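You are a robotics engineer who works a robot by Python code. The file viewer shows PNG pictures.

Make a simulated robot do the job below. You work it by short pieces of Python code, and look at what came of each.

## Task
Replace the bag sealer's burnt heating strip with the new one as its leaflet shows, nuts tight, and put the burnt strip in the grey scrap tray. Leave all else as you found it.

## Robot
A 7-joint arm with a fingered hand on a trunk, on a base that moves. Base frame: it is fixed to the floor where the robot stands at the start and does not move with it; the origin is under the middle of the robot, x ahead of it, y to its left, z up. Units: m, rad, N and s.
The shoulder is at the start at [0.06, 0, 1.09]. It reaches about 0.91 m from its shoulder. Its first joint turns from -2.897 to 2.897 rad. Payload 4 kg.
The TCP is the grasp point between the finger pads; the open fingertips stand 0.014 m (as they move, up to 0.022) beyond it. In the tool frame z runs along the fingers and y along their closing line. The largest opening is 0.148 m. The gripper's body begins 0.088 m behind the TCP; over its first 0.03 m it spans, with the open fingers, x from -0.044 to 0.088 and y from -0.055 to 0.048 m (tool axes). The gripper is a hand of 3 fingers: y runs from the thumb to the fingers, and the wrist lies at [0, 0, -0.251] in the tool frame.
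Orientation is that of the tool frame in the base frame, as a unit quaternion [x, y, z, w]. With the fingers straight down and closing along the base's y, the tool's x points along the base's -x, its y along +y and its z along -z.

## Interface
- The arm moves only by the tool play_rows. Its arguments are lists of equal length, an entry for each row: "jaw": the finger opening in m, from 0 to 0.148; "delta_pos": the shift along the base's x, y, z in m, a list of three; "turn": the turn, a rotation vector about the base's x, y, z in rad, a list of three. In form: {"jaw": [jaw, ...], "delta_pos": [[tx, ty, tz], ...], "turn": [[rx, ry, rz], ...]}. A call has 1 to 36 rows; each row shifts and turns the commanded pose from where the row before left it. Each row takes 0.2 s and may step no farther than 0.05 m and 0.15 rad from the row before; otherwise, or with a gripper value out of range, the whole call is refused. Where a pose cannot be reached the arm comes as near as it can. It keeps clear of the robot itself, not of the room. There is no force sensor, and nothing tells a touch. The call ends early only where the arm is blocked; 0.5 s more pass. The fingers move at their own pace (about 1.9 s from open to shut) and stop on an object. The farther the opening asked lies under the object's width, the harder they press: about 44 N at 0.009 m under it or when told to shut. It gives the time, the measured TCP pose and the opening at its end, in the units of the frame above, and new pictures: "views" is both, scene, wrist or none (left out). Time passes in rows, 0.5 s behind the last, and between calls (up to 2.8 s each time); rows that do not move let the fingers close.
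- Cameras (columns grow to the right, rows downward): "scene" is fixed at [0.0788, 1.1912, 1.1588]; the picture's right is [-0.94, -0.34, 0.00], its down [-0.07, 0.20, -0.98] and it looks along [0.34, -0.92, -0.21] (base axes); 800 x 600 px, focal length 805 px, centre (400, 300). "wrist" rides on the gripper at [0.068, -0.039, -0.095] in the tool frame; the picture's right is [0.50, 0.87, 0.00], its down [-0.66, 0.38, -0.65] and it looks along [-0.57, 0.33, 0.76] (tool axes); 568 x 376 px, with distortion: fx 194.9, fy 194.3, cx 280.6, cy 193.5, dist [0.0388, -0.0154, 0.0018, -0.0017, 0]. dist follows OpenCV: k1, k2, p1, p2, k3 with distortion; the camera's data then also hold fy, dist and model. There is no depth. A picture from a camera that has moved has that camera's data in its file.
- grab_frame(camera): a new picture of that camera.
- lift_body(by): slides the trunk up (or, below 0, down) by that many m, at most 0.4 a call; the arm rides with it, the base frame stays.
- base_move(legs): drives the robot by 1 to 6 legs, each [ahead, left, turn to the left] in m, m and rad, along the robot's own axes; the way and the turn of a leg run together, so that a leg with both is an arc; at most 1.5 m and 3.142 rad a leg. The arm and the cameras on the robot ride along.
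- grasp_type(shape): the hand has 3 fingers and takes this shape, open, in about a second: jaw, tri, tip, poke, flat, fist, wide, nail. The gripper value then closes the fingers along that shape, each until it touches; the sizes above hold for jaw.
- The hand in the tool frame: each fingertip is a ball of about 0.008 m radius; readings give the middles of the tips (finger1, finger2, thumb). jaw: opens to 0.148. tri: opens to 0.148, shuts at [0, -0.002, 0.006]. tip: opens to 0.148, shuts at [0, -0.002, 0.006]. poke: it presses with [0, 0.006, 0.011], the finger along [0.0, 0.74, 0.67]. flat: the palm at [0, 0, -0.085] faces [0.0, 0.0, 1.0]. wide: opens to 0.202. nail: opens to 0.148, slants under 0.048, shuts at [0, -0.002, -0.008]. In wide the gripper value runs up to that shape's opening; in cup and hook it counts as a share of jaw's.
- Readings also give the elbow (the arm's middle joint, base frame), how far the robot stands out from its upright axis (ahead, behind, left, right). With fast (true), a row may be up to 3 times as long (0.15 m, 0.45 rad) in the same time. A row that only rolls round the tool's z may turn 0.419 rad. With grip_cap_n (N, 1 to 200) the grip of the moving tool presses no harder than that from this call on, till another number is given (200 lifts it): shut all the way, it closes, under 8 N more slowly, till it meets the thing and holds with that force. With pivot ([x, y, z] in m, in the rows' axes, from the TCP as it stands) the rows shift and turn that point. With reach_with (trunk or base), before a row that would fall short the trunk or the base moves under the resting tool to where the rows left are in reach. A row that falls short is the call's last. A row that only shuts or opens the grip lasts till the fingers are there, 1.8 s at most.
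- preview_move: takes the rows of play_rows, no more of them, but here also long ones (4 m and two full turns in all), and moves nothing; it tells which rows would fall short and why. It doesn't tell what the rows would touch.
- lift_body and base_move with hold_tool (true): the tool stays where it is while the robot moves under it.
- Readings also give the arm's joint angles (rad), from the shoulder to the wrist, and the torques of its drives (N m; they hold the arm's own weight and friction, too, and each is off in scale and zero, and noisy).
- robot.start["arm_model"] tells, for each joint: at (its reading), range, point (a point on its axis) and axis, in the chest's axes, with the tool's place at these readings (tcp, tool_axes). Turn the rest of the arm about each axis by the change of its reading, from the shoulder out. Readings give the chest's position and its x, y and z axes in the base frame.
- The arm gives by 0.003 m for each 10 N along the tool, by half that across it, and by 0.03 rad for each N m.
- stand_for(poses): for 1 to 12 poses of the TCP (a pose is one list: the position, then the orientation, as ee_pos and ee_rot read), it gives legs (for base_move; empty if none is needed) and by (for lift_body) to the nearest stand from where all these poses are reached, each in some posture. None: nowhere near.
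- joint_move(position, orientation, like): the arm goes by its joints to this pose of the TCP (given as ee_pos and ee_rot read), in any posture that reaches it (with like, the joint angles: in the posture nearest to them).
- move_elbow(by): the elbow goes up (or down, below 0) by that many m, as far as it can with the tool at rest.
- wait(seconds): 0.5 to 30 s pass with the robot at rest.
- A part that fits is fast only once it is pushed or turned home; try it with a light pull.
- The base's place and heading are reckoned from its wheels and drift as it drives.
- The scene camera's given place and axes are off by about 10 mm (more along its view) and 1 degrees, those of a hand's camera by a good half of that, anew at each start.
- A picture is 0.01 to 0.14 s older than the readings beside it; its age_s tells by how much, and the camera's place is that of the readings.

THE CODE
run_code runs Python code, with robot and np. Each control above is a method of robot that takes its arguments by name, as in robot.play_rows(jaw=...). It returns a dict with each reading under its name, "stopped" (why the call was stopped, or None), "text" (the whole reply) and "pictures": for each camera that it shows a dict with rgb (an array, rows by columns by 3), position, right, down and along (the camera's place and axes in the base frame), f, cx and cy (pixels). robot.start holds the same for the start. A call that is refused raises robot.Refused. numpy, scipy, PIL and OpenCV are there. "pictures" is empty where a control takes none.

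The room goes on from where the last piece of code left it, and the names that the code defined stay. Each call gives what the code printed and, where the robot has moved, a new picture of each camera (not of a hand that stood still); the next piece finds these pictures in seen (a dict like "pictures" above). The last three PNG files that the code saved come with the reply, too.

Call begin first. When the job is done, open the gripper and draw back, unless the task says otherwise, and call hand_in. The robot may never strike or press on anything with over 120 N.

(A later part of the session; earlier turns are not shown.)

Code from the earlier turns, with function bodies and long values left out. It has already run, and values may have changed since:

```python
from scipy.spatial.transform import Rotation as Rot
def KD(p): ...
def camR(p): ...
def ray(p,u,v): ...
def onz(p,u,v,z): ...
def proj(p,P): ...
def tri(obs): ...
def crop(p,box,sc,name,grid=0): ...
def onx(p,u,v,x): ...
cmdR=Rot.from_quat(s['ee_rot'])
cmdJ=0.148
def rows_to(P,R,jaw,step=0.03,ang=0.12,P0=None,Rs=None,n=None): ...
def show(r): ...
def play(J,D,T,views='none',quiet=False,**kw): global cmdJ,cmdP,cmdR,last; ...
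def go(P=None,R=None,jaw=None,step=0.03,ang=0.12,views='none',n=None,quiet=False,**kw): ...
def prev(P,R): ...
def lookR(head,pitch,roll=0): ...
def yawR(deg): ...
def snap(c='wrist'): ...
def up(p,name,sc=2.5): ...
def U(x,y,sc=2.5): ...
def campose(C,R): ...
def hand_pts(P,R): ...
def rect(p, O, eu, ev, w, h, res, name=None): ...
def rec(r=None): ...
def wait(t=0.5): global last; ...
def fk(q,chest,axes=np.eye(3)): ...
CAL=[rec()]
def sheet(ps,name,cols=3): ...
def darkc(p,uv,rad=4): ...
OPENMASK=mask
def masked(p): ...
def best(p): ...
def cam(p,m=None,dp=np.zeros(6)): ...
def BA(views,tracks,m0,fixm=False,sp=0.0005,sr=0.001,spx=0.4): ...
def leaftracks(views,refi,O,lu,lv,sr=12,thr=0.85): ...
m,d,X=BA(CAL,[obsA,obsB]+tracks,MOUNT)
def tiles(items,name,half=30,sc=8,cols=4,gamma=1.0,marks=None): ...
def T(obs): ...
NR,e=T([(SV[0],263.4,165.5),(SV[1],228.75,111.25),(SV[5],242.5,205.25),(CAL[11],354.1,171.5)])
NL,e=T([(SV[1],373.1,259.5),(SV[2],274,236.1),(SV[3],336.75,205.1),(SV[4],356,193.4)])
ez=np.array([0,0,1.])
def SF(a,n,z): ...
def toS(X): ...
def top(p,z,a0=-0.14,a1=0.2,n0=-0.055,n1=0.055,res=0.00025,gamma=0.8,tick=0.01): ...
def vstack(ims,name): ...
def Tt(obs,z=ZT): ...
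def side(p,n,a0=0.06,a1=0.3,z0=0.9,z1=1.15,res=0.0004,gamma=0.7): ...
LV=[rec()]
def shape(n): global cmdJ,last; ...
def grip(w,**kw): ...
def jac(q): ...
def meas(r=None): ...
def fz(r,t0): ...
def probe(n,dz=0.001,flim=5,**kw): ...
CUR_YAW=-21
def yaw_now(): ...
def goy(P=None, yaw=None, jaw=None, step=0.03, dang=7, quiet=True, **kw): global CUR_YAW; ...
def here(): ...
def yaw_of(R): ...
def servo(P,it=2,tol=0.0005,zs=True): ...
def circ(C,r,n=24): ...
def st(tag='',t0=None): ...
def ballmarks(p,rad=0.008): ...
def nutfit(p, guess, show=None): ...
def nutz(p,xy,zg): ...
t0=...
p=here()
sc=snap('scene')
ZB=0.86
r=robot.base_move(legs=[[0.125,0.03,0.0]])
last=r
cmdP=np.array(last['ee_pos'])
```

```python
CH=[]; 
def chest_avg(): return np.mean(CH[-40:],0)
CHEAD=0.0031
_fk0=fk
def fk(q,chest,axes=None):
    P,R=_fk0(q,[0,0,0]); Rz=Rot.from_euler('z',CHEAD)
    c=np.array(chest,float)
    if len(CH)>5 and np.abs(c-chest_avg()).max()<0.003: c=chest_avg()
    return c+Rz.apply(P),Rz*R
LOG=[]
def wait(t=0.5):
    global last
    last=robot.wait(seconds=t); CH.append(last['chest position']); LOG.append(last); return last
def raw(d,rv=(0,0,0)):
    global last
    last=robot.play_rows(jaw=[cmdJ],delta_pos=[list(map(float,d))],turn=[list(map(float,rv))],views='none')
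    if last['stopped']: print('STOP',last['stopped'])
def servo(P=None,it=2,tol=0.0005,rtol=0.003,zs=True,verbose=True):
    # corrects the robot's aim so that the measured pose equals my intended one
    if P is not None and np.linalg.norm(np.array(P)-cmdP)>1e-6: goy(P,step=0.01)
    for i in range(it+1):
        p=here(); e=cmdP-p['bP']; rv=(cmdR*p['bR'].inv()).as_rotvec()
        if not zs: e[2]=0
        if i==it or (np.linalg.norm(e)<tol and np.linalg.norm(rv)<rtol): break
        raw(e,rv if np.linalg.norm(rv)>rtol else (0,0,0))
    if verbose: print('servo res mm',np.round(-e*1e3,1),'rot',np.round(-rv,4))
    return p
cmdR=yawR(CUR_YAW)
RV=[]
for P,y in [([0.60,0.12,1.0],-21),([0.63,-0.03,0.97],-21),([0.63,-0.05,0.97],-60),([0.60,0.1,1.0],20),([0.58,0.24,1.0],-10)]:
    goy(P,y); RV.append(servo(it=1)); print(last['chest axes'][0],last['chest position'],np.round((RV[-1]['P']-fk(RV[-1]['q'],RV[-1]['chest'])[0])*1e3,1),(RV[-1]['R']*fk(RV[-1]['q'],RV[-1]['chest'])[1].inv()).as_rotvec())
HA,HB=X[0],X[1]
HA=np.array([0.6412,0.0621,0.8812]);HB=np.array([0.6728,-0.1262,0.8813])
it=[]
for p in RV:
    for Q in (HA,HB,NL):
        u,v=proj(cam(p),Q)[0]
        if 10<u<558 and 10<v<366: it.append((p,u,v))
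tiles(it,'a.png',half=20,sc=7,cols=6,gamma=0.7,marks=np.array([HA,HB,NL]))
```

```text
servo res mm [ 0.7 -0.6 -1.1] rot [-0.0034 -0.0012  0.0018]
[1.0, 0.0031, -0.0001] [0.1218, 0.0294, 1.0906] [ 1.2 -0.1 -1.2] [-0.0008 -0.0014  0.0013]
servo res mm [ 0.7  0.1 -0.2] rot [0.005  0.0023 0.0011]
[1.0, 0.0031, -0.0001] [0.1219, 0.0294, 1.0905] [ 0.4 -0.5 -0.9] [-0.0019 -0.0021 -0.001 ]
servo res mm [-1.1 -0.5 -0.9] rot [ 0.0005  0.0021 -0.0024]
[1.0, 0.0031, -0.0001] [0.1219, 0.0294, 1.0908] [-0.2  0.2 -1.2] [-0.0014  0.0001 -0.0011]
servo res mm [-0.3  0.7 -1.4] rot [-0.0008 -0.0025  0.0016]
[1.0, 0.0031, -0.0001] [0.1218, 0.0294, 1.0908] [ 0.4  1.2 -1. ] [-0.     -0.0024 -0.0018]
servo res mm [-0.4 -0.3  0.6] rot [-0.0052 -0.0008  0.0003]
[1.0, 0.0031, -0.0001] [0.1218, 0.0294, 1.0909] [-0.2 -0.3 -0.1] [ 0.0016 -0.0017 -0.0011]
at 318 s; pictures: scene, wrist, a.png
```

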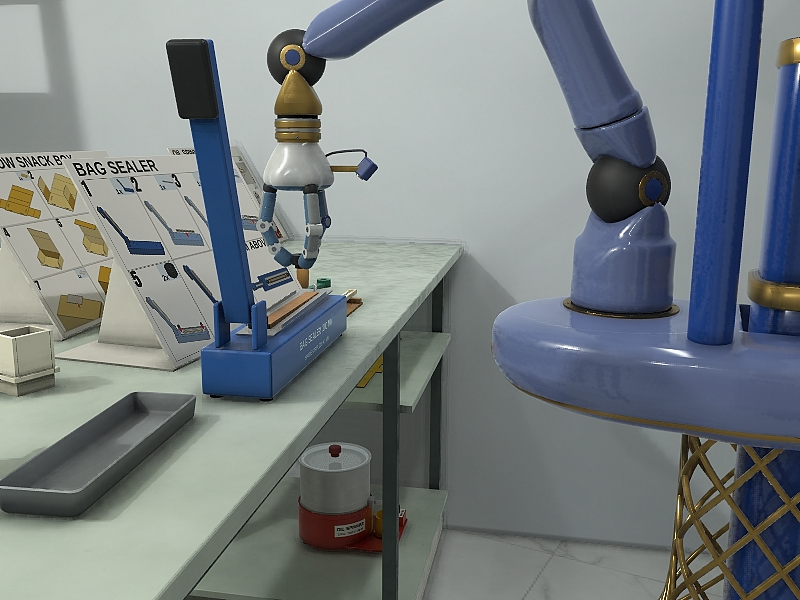

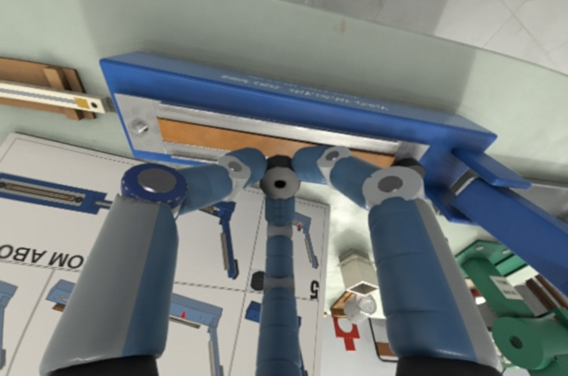

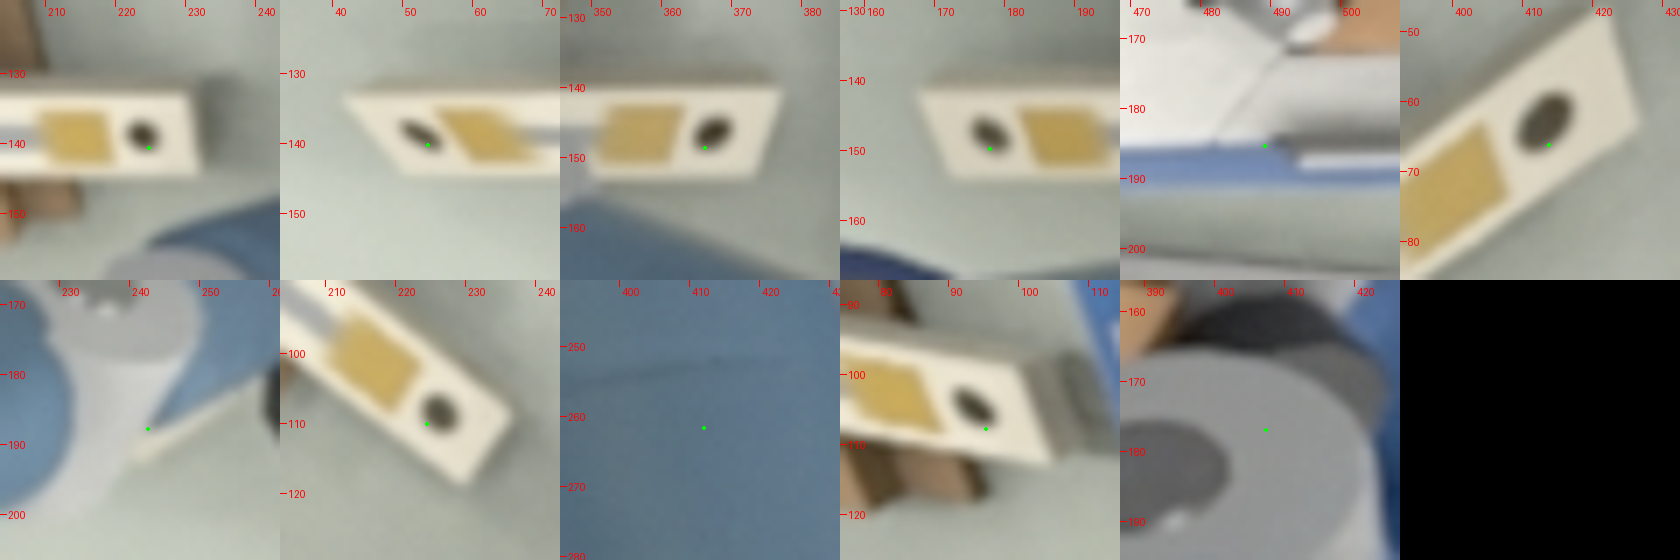

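```python
PK1=SF(-0.45,0.015,0)
goy([0.61,0.05,1.0],-21); goy([PK1[0],PK1[1],0.95],-21); p=servo(it=1); up(p,'a.png',2)
goy([PK1[0],PK1[1],0.887],step=0.015); servo(it=1)
probe(12,flim=3.5)
```

```text
servo res mm [ 0.6  0.2 -0.5] rot [-0.0025 -0.004   0.0014]
servo res mm [-0.4 -0.2 -0.2] rot [-0.0015 -0.002   0.0011]
cmdz 886.0 z 884.9 d -1.1 Fz -0.0 [-0.24, -19.53, -2.36, -5.15, -0.04, 0.09, 0.03] tipz [4.9, 5.4, 5.0]
cmdz 885.0 z 883.0 d -2.0 Fz 0.5 [-0.18, -19.73, -2.21, -4.93, -0.03, 0.1, 0.0] tipz [4.9, 5.4, 5.0]
cmdz 884.0 z 883.5 d -0.5 Fz 0.2 [-0.16, -19.54, -2.31, -5.08, -0.02, 0.09, 0.04] tipz [4.9, 5.4, 5.0]
cmdz 883.0 z 882.5 d -0.5 Fz 0.3 [-0.45, -19.67, -2.31, -4.99, -0.03, 0.09, 0.01] tipz [4.9, 5.4, 5.0]
cmdz 882.0 z 880.6 d -1.4 Fz 0.4 [-0.09, -20.07, -2.36, -4.87, -0.09, 0.13, -0.04] tipz [4.9, 5.4, 5.0]
cmdz 881.0 z 879.4 d -1.6 Fz 0.5 [-0.28, -19.64, -2.32, -4.95, -0.02, 0.08, 0.02] tipz [4.9, 5.4, 5.0]
cmdz 880.0 z 879.4 d -0.6 Fz 0.1 [-0.35, -19.55, -2.4, -5.1, -0.03, 0.08, 0.0] tipz [4.9, 5.4, 5.0]
cmdz 879.0 z 877.9 d -1.1 Fz -0.4 [-0.23, -19.68, -2.3, -5.26, -0.06, 0.09, 0.04] tipz [4.9, 5.4, 5.0]
cmdz 878.0 z 876.5 d -1.5 Fz 1.3 [0.02, -18.69, -2.17, -4.84, -0.06, -0.05, 0.01] tipz [4.9, 5.5, 5.0]
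cmdz 877.0 z 876.4 d -0.6 Fz 3.2 [-0.17, -17.89, -2.02, -4.29, -0.07, 0.0, 0.01] tipz [4.9, 5.5, 5.0]
cmdz 876.0 z 876.4 d 0.4 Fz 3.1 [-0.23, -17.93, -2.03, -4.32, -0.04, 0.0, 0.03] tipz [4.9, 5.3, 5.0]
cmdz 875.0 z 876.7 d 1.7 Fz 3.9 [-0.63, -17.18, -1.47, -4.2, 0.14, -0.12, 0.01] tipz [4.9, 5.3, 5.0]
at 336 s; pictures: scene, wrist, a.png
```

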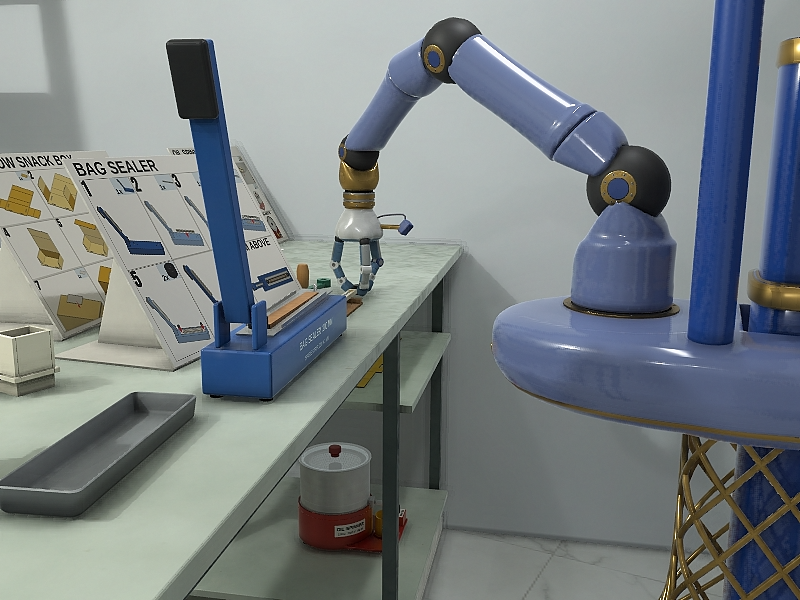

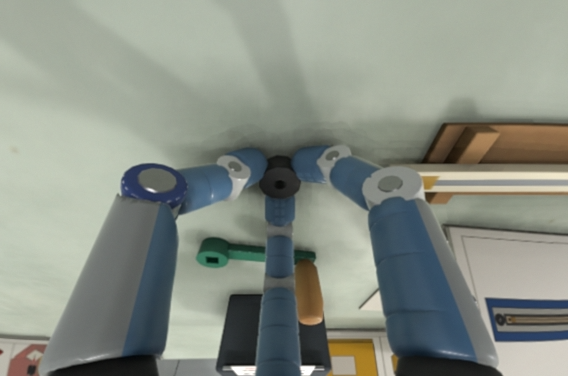

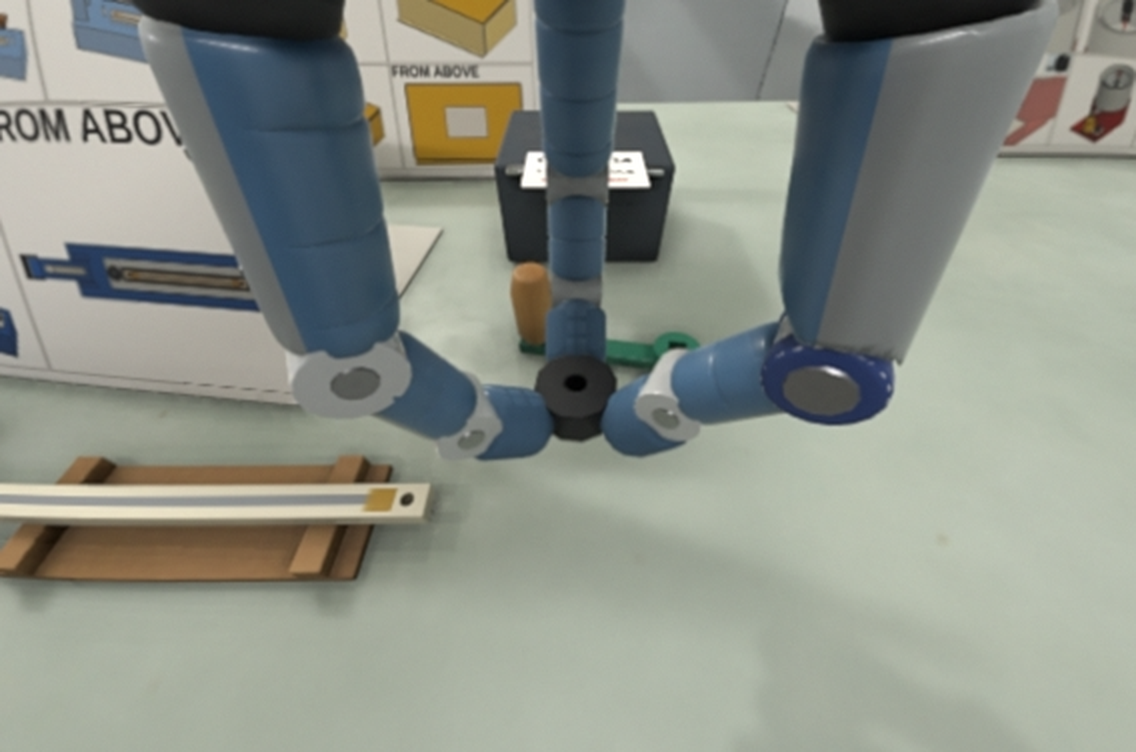

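```python
goy(cmdP+ez*0.002); grip(0.038); p1=here(); goy(cmdP+ez*0.04,step=0.008); p2=here()
tiles([(p1,280,175),(p2,280,150)],'a.png',half=50,sc=6,cols=2,gamma=0.6)
goy([0.64,-0.1,0.99]); goy([0.60,0.1,1.0]); grip(0.12)
RV=[]
for P,y in [([0.605,0.15,0.98],-21),([0.60,0.17,0.98],30),([0.59,0.20,0.98],-70),([0.575,0.28,0.98],20),([0.56,0.28,0.98],-5),([0.575,0.29,0.98],55)]:
    goy(P,y); RV.append(servo(it=1))
it=[]
for p in RV:
    for Q in (NR-ez*0.01,NL):
        u,v=proj(cam(p),Q)[0]
        if 10<u<558 and 10<v<366 and not OPENMASK[int(v),int(u)]: it.append((p,u,v)); print([i for i,x in enumerate(RV) if x is p],int(u)-20,int(v)-20)
tiles(it,'b.png',half=20,sc=10,cols=4,gamma=0.7,marks=np.array([NL,NR,NR-ez*0.018]))
```

```text
grip 0.038 -> 0.0383 [[0.0235, 0.0143, 0.0059], [-0.0228, 0.0135, 0.006], [0.0004, -0.0269, 0.0061]]
grip 0.12 -> 0.1193 [[0.0578, 0.0338, 0.0059], [-0.0586, 0.0337, 0.0058], [0.0, -0.0682, 0.0055]]
servo res mm [ 0.8  1.7 -0.1] rot [0.0058 0.0009 0.0026]
servo res mm [-0.1 -0.2 -0.3] rot [0.0004 0.005  0.0005]
servo res mm [-0.5  0.8  0. ] rot [-0.0004  0.0017  0.0007]
servo res mm [-0.   0.9  0.5] rot [ 0.0038  0.0032 -0.0001]
servo res mm [-0.   0.9  0.4] rot [ 0.0026  0.0034 -0.0021]
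servo res mm [-0.1  0.3  0.1] rot [-0.0028  0.0041 -0.0032]
[0] 228 133
[1] 208 89
[1] 354 242
[2] 221 186
[3] 316 190
[4] 31 108
[4] 337 178
[5] 266 198
at 368 s; pictures: scene, wrist, a.png, b.png
```

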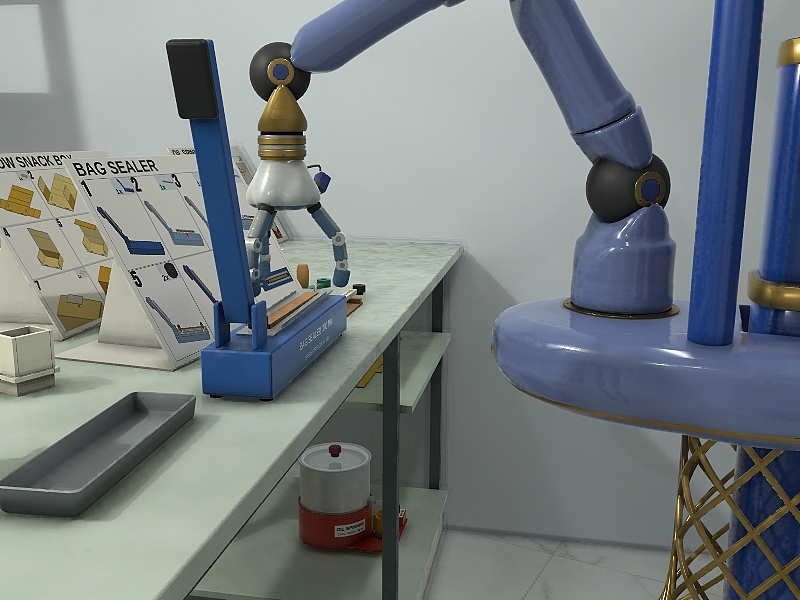

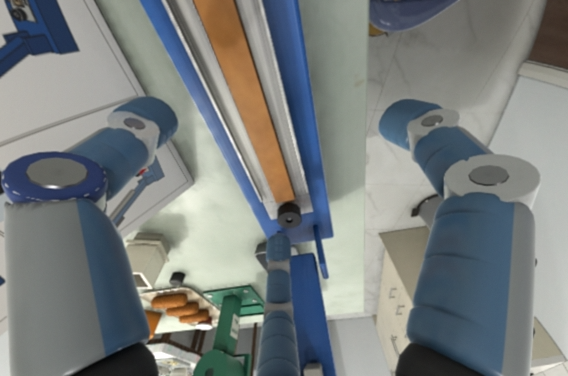

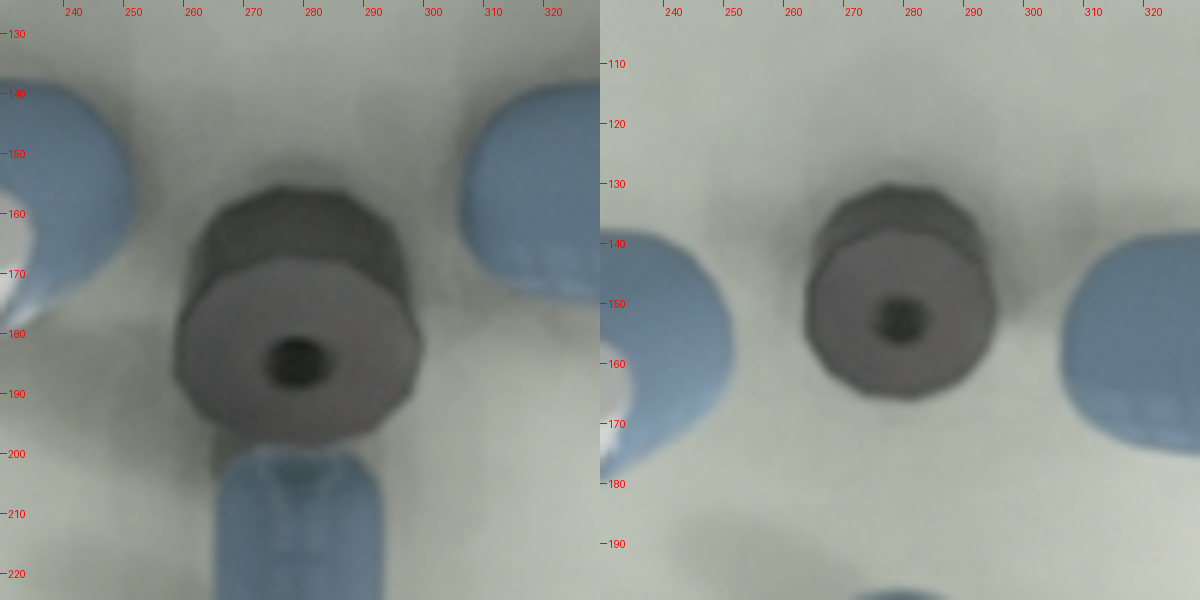

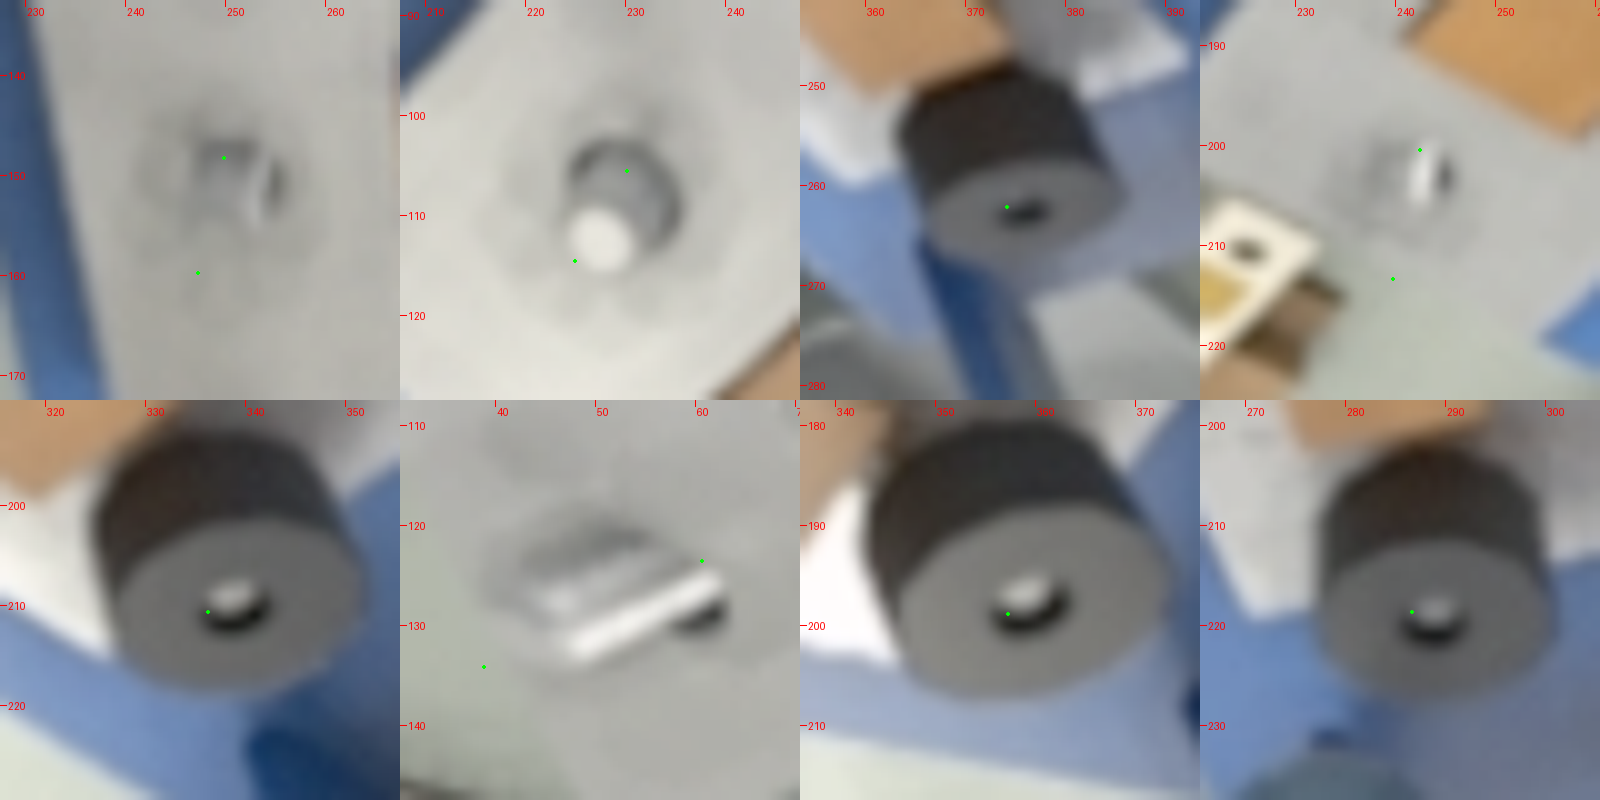

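```python
PK1m,e=T([(p1,278.9,184.8),(p2,279.6,152.8)]); print('parked',PK1m,e, onz(cam(p1),278.9,184.8,0.877),onz(cam(p2),279.6,152.8,0.877))
NL2,e=T([(RV[1],375.7,262.8),(RV[3],339.1,210.3),(RV[4],359.4,198.2),(RV[5],288.8,219.7)]); print(NL2,NL2-NL,e)
print(onz(cam(RV[1]),227.6,112.5,0.939),NR,T([(RV[1],227.6,112.5),(RV[4],47,129)]))
def holes(views,Q):
    o=[]
    for p in views:
        u,v=proj(cam(p),Q)[0]
        if 10<u<558 and 10<v<366:
            g=p['rgb'].mean(2); w=g[int(v)-5:int(v)+6,int(u)-5:int(u)+6]
            if np.percentile(w,75)>170 and w.min()<110: o.append((p,*darkc(p,(u,v),5)))
    return o
vstack([top(RV[k],0.929) for k in (0,1,3,4)],'a.png')
```

```text
parked [ 0.6889 -0.1923  0.8759] [0.0001, 0.0001] [ 0.688  -0.1924  0.877 ] [ 0.6883 -0.1923  0.877 ]
[0.5721 0.3666 0.9423] [-0.0019  0.0008  0.0006] [0.0006, 0.0006, 0.0002, 0.0002]
[0.6153 0.1298 0.939 ] [0.6161 0.1294 0.943 ] (array([0.6155, 0.1298, 0.9369]), [0.0006, 0.0006])
at 368 s; pictures: a.png
```

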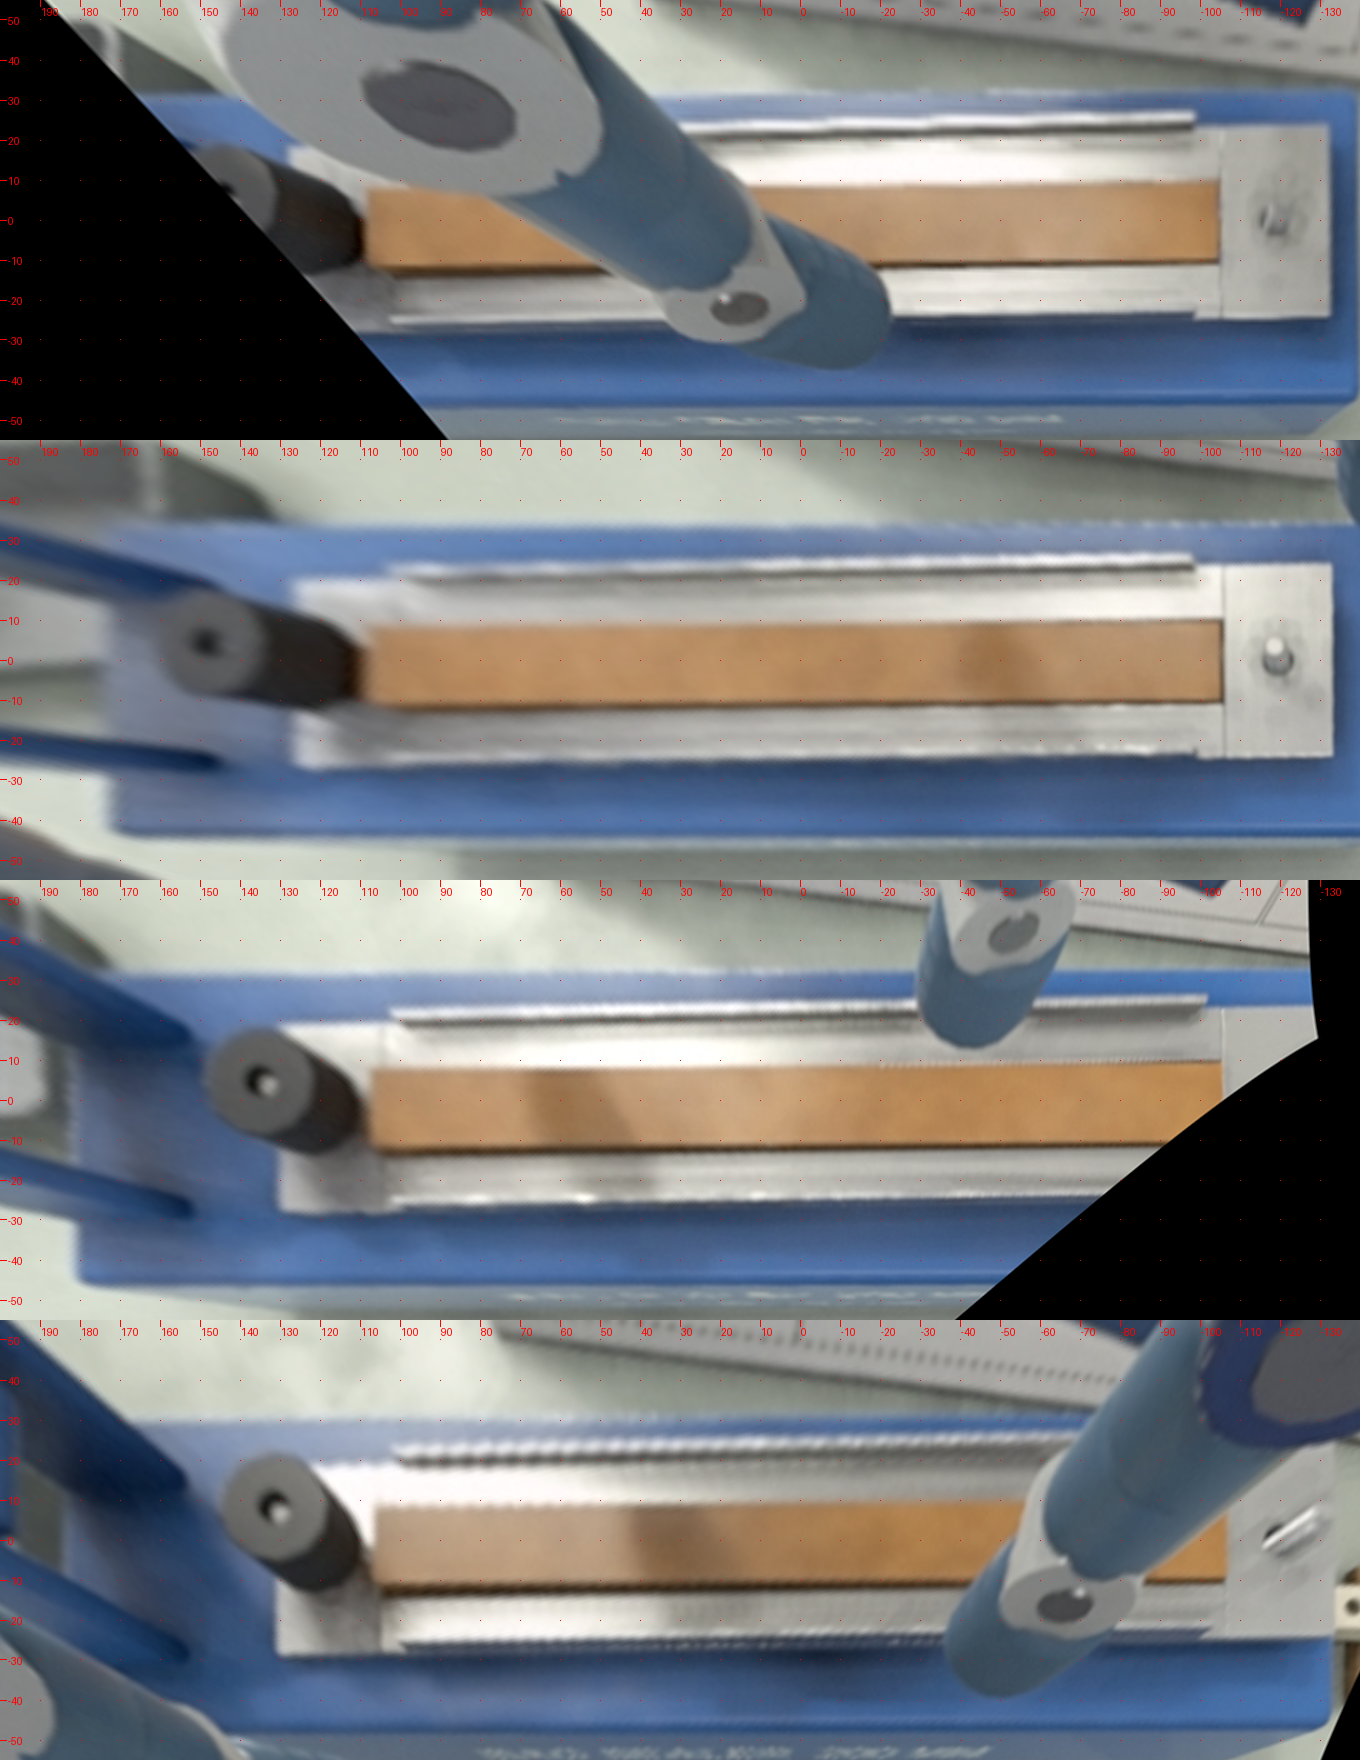

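```python
NL=NL2.copy(); NR=np.array([0.6153,0.1298,0.943])
ea=NL-NR; ea[2]=0; ea/=np.linalg.norm(ea); en=np.array([ea[1],-ea[0],0]); HEAD=np.degrees(np.arctan2(en[1],en[0])); C0=(NL+NR)/2; C0[2]=0; print(HEAD)
grip(0.032); goy([0.58,0.29,0.98],HEAD)
goy([NL[0],NL[1],0.972],step=0.015); p=servo(); t0=np.array(last['joint torques']); st('above')
goy([NL[0],NL[1],0.955],step=0.005); p1=servo(); st('lower',t0)
print(nutz(p,NL,0.943),nutz(p1,NL,0.943))
tiles([(p,280,165),(p1,280,165)],'a.png',half=50,sc=7,cols=2,gamma=0.6,marks=np.vstack([circ(NL,0.012),[NL]])); up(p1,'b.png',2.2)
```

```text
10.336318615306569
grip 0.032 -> 0.0316 [[0.0212, 0.0114, 0.0062], [-0.0197, 0.0116, 0.0059], [0.0003, -0.0247, 0.0064]]
servo res mm [ 0.2  1.3 -0.1] rot [ 0.0038 -0.0018 -0.0019]
above yaw 10.3/10.2 S [121.5   0.5 971.7] d [ 0.2  1.2 -0.3] w 0.0317 tau [-0.47, -17.3, -1.01, -5.62, -0.02, 0.11, 0.02]  tr [24.1, 22.9, 24.7] tz [6.2, 5.9, 6.4]
servo res mm [ 0.3  1.1 -0.1] rot [ 0.003  -0.0016 -0.0007]
lower yaw 10.3/10.3 S [121.3   0.3 954.5] d [ 0.1  1.  -0.5] w 0.0317 tau [-0.32, -17.57, -0.93, -5.5, -0.01, 0.09, 0.02] Fz 0.2 tr [24.1, 22.9, 24.7] tz [6.2, 5.9, 6.4]
(np.float64(0.9412559156660223), np.float64(0.00019314475995053026)) (np.float64(0.9414313442181785), np.float64(0.000548181959162501))
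at 381 s; pictures: scene, wrist, a.png, b.png
```

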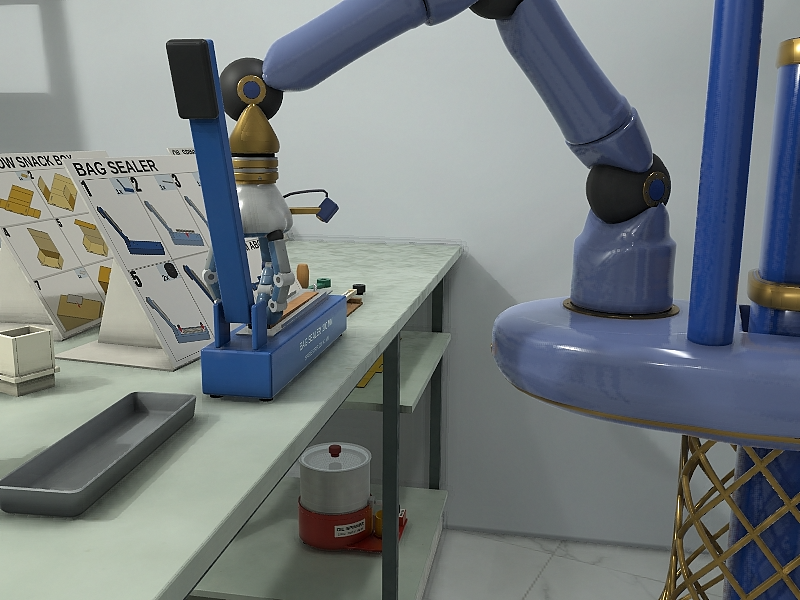

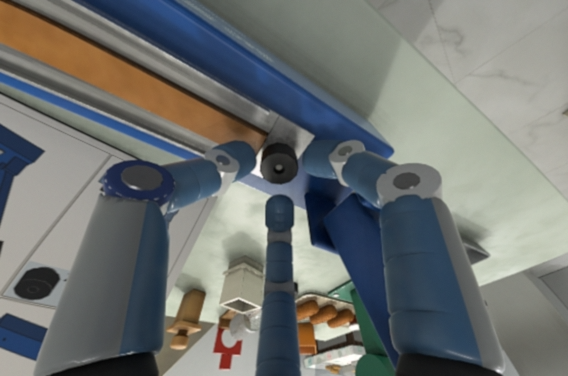

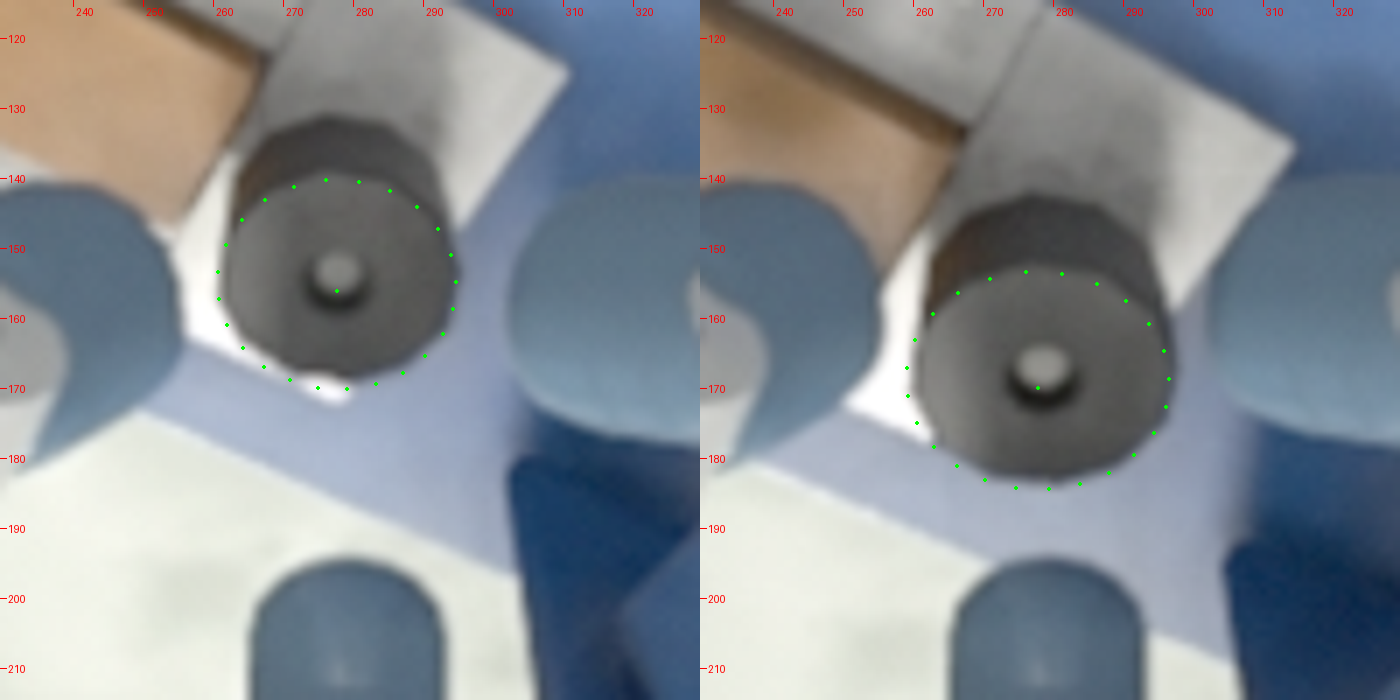

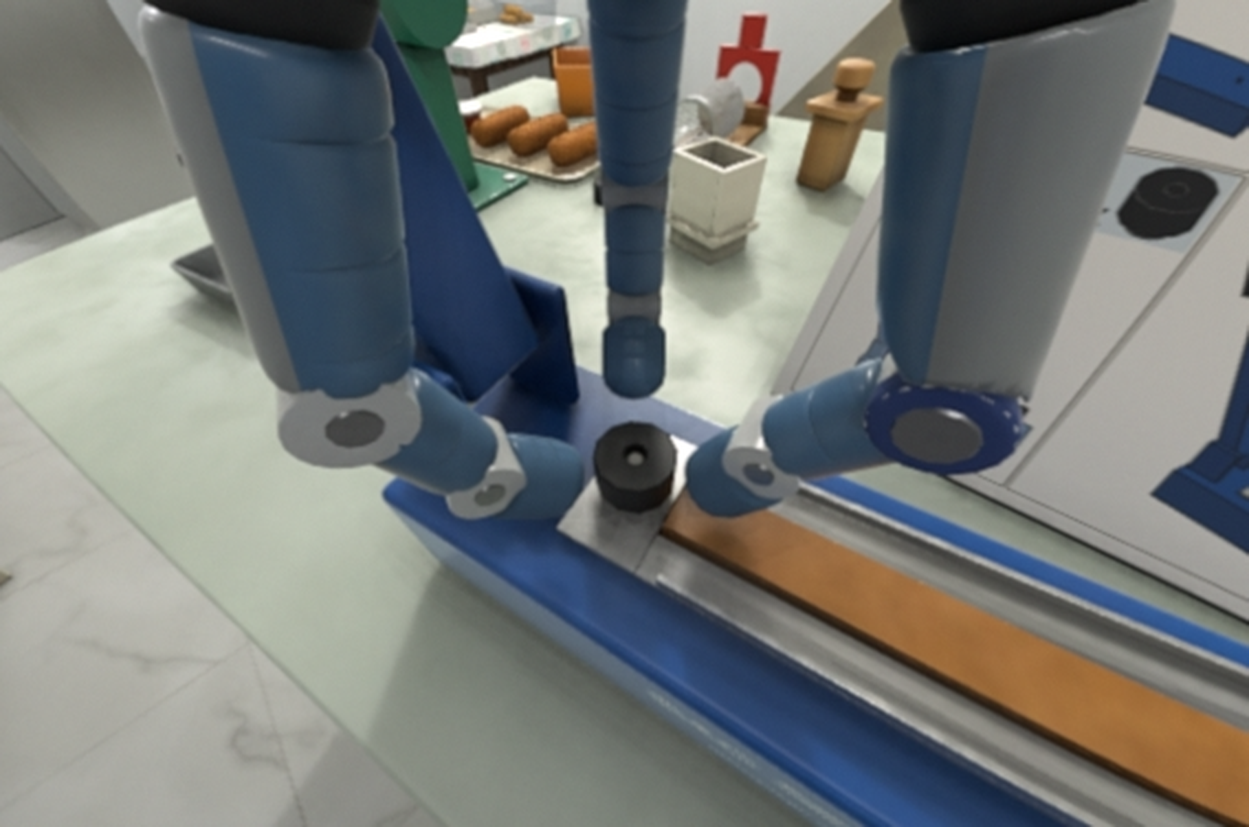

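```python
goy(cmdP-ez*0.005,step=0.003)
probe(7,flim=2.5)
zc=meas()[0][2]; print(zc)
```

```text
cmdz 949.0 z 948.3 d -0.7 Fz -0.0 [-0.1, -17.96, -1.01, -5.23, 0.0, 0.06, 0.0] tipz [6.2, 5.9, 6.4]
cmdz 948.0 z 946.7 d -1.3 Fz 0.3 [-0.14, -17.35, -0.86, -5.22, -0.02, 0.06, 0.02] tipz [6.2, 5.9, 6.4]
cmdz 947.0 z 946.8 d -0.2 Fz 0.0 [-0.12, -17.97, -0.86, -5.23, 0.02, 0.06, -0.01] tipz [6.2, 5.9, 6.4]
cmdz 946.0 z 945.7 d -0.3 Fz -0.3 [-0.54, -17.67, -1.05, -5.39, -0.04, 0.2, 0.06] tipz [6.2, 5.9, 6.4]
cmdz 945.0 z 945.9 d 0.9 Fz 1.9 [-0.37, -15.49, -0.56, -5.0, 0.15, 0.15, 0.0] tipz [6.2, 5.9, 6.4]
cmdz 944.0 z 945.3 d 1.3 Fz 4.6 [-0.49, -14.55, -0.2, -4.15, 0.17, -0.19, 0.04] tipz [6.2, 5.9, 6.4]
0.945270113705339
at 385 s; pictures: scene, wrist
```

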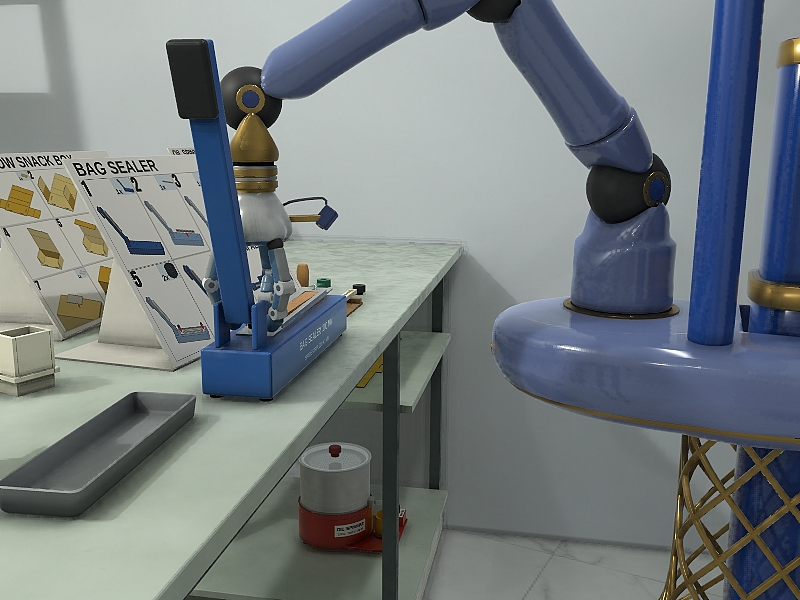

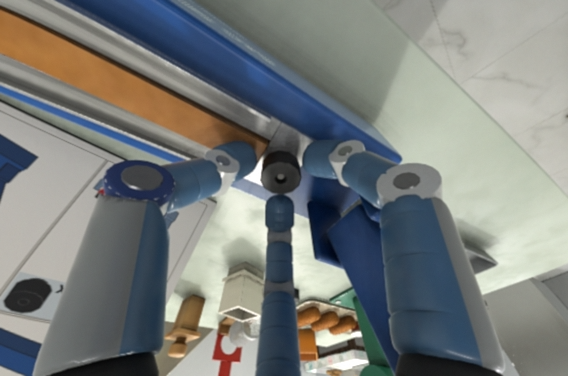

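```python
goy([cmdP[0],cmdP[1],0.9468]); p=here(); t0=np.array(last['joint torques']); st('base')
ps=[]
for dy in (6,10,13,16,0,-6,-10,-13,-16):
    goy(yaw=HEAD+dy,dang=3); st('dy %d'%dy,t0)
    if abs(dy)==16: ps.append(here())
    if abs(last['joint torques'][6])>0.15: break
sheet(ps,'a.png',2)
sc=snap('scene'); crop(sc,(180,210,330,360),6,'b.png')
```

```text
base yaw 10.3/10.3 S [120.3   1.  946.4] d [ 1.   0.1 -0.4] w 0.0317 tau [-0.13, -17.73, -1.05, -5.43, -0.03, 0.09, 0.04]  tr [24.1, 22.9, 24.7] tz [6.2, 5.9, 6.4]
dy 6 yaw 16.3/16.3 S [120.3   1.4 947.1] d [1.4 0.2 0.3] w 0.0317 tau [0.02, -18.04, -0.72, -5.51, -0.02, 0.12, -0.01] Fz -0.3 tr [24.1, 22.9, 24.7] tz [6.2, 5.9, 6.4]
dy 10 yaw 20.3/20.4 S [120.4   1.  946. ] d [ 1.   0.2 -0.8] w 0.0317 tau [-0.27, -17.94, -0.69, -5.13, -0.03, 0.06, 0.0] Fz 0.7 tr [24.1, 22.9, 24.7] tz [6.2, 5.9, 6.4]
dy 13 yaw 23.3/23.5 S [121.7   1.5 945.9] d [ 1.2  1.5 -0.9] w 0.0317 tau [-0.16, -18.11, -0.68, -5.23, -0.05, 0.02, -0.01] Fz 0.3 tr [24.1, 22.9, 24.7] tz [6.2, 5.9, 6.4]
dy 16 yaw 26.3/26.5 S [121.3   1.6 945.6] d [ 1.4  1.2 -1.2] w 0.0317 tau [-0.21, -17.58, -0.23, -5.45, 0.0, 0.09, -0.02] Fz 0.1 tr [24.1, 24.1, 24.7] tz [6.2, 6.9, 6.4]
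dy 0 yaw 10.3/10.7 S [121.5   1.8 946.1] d [ 1.6  1.4 -0.7] w 0.0317 tau [-0.63, -18.03, -0.99, -5.3, 0.05, 0.16, -0.03] Fz 0.2 tr [24.1, 24.1, 24.7] tz [6.2, 6.9, 6.4]
dy -6 yaw 4.3/4.6 S [121.    2.2 946. ] d [ 2.1  1.  -0.8] w 0.0317 tau [0.08, -17.71, -1.17, -5.23, -0.04, 0.06, 0.03] Fz 0.5 tr [24.1, 24.1, 24.7] tz [6.2, 6.9, 6.4]
dy -10 yaw 0.3/0.5 S [121.8   2.7 947.2] d [2.4 1.9 0.4] w 0.0317 tau [-0.47, -17.19, -1.46, -5.69, 0.06, 0.17, 0.0] Fz -0.4 tr [24.1, 24.1, 24.7] tz [6.2, 6.9, 6.4]
dy -13 yaw -2.7/-2.5 S [120.1   1.5 946.7] d [ 1.5  0.  -0.1] w 0.0317 tau [-0.86, -17.2, -1.27, -5.88, 0.18, 0.02, 0.07] Fz -0.9 tr [24.1, 24.1, 24.7] tz [6.2, 6.9, 6.4]
dy -16 yaw -5.7/-5.2 S [120.2   0.5 947.2] d [ 0.5 -0.1  0.4] w 0.0316 tau [-0.75, -17.89, -0.63, -5.77, 0.3, -0.34, 0.05] Fz -0.9 tr [23.3, 24.1, 24.7] tz [6.1, 6.9, 6.4]
at 393 s; pictures: scene, wrist, a.png, b.png
```

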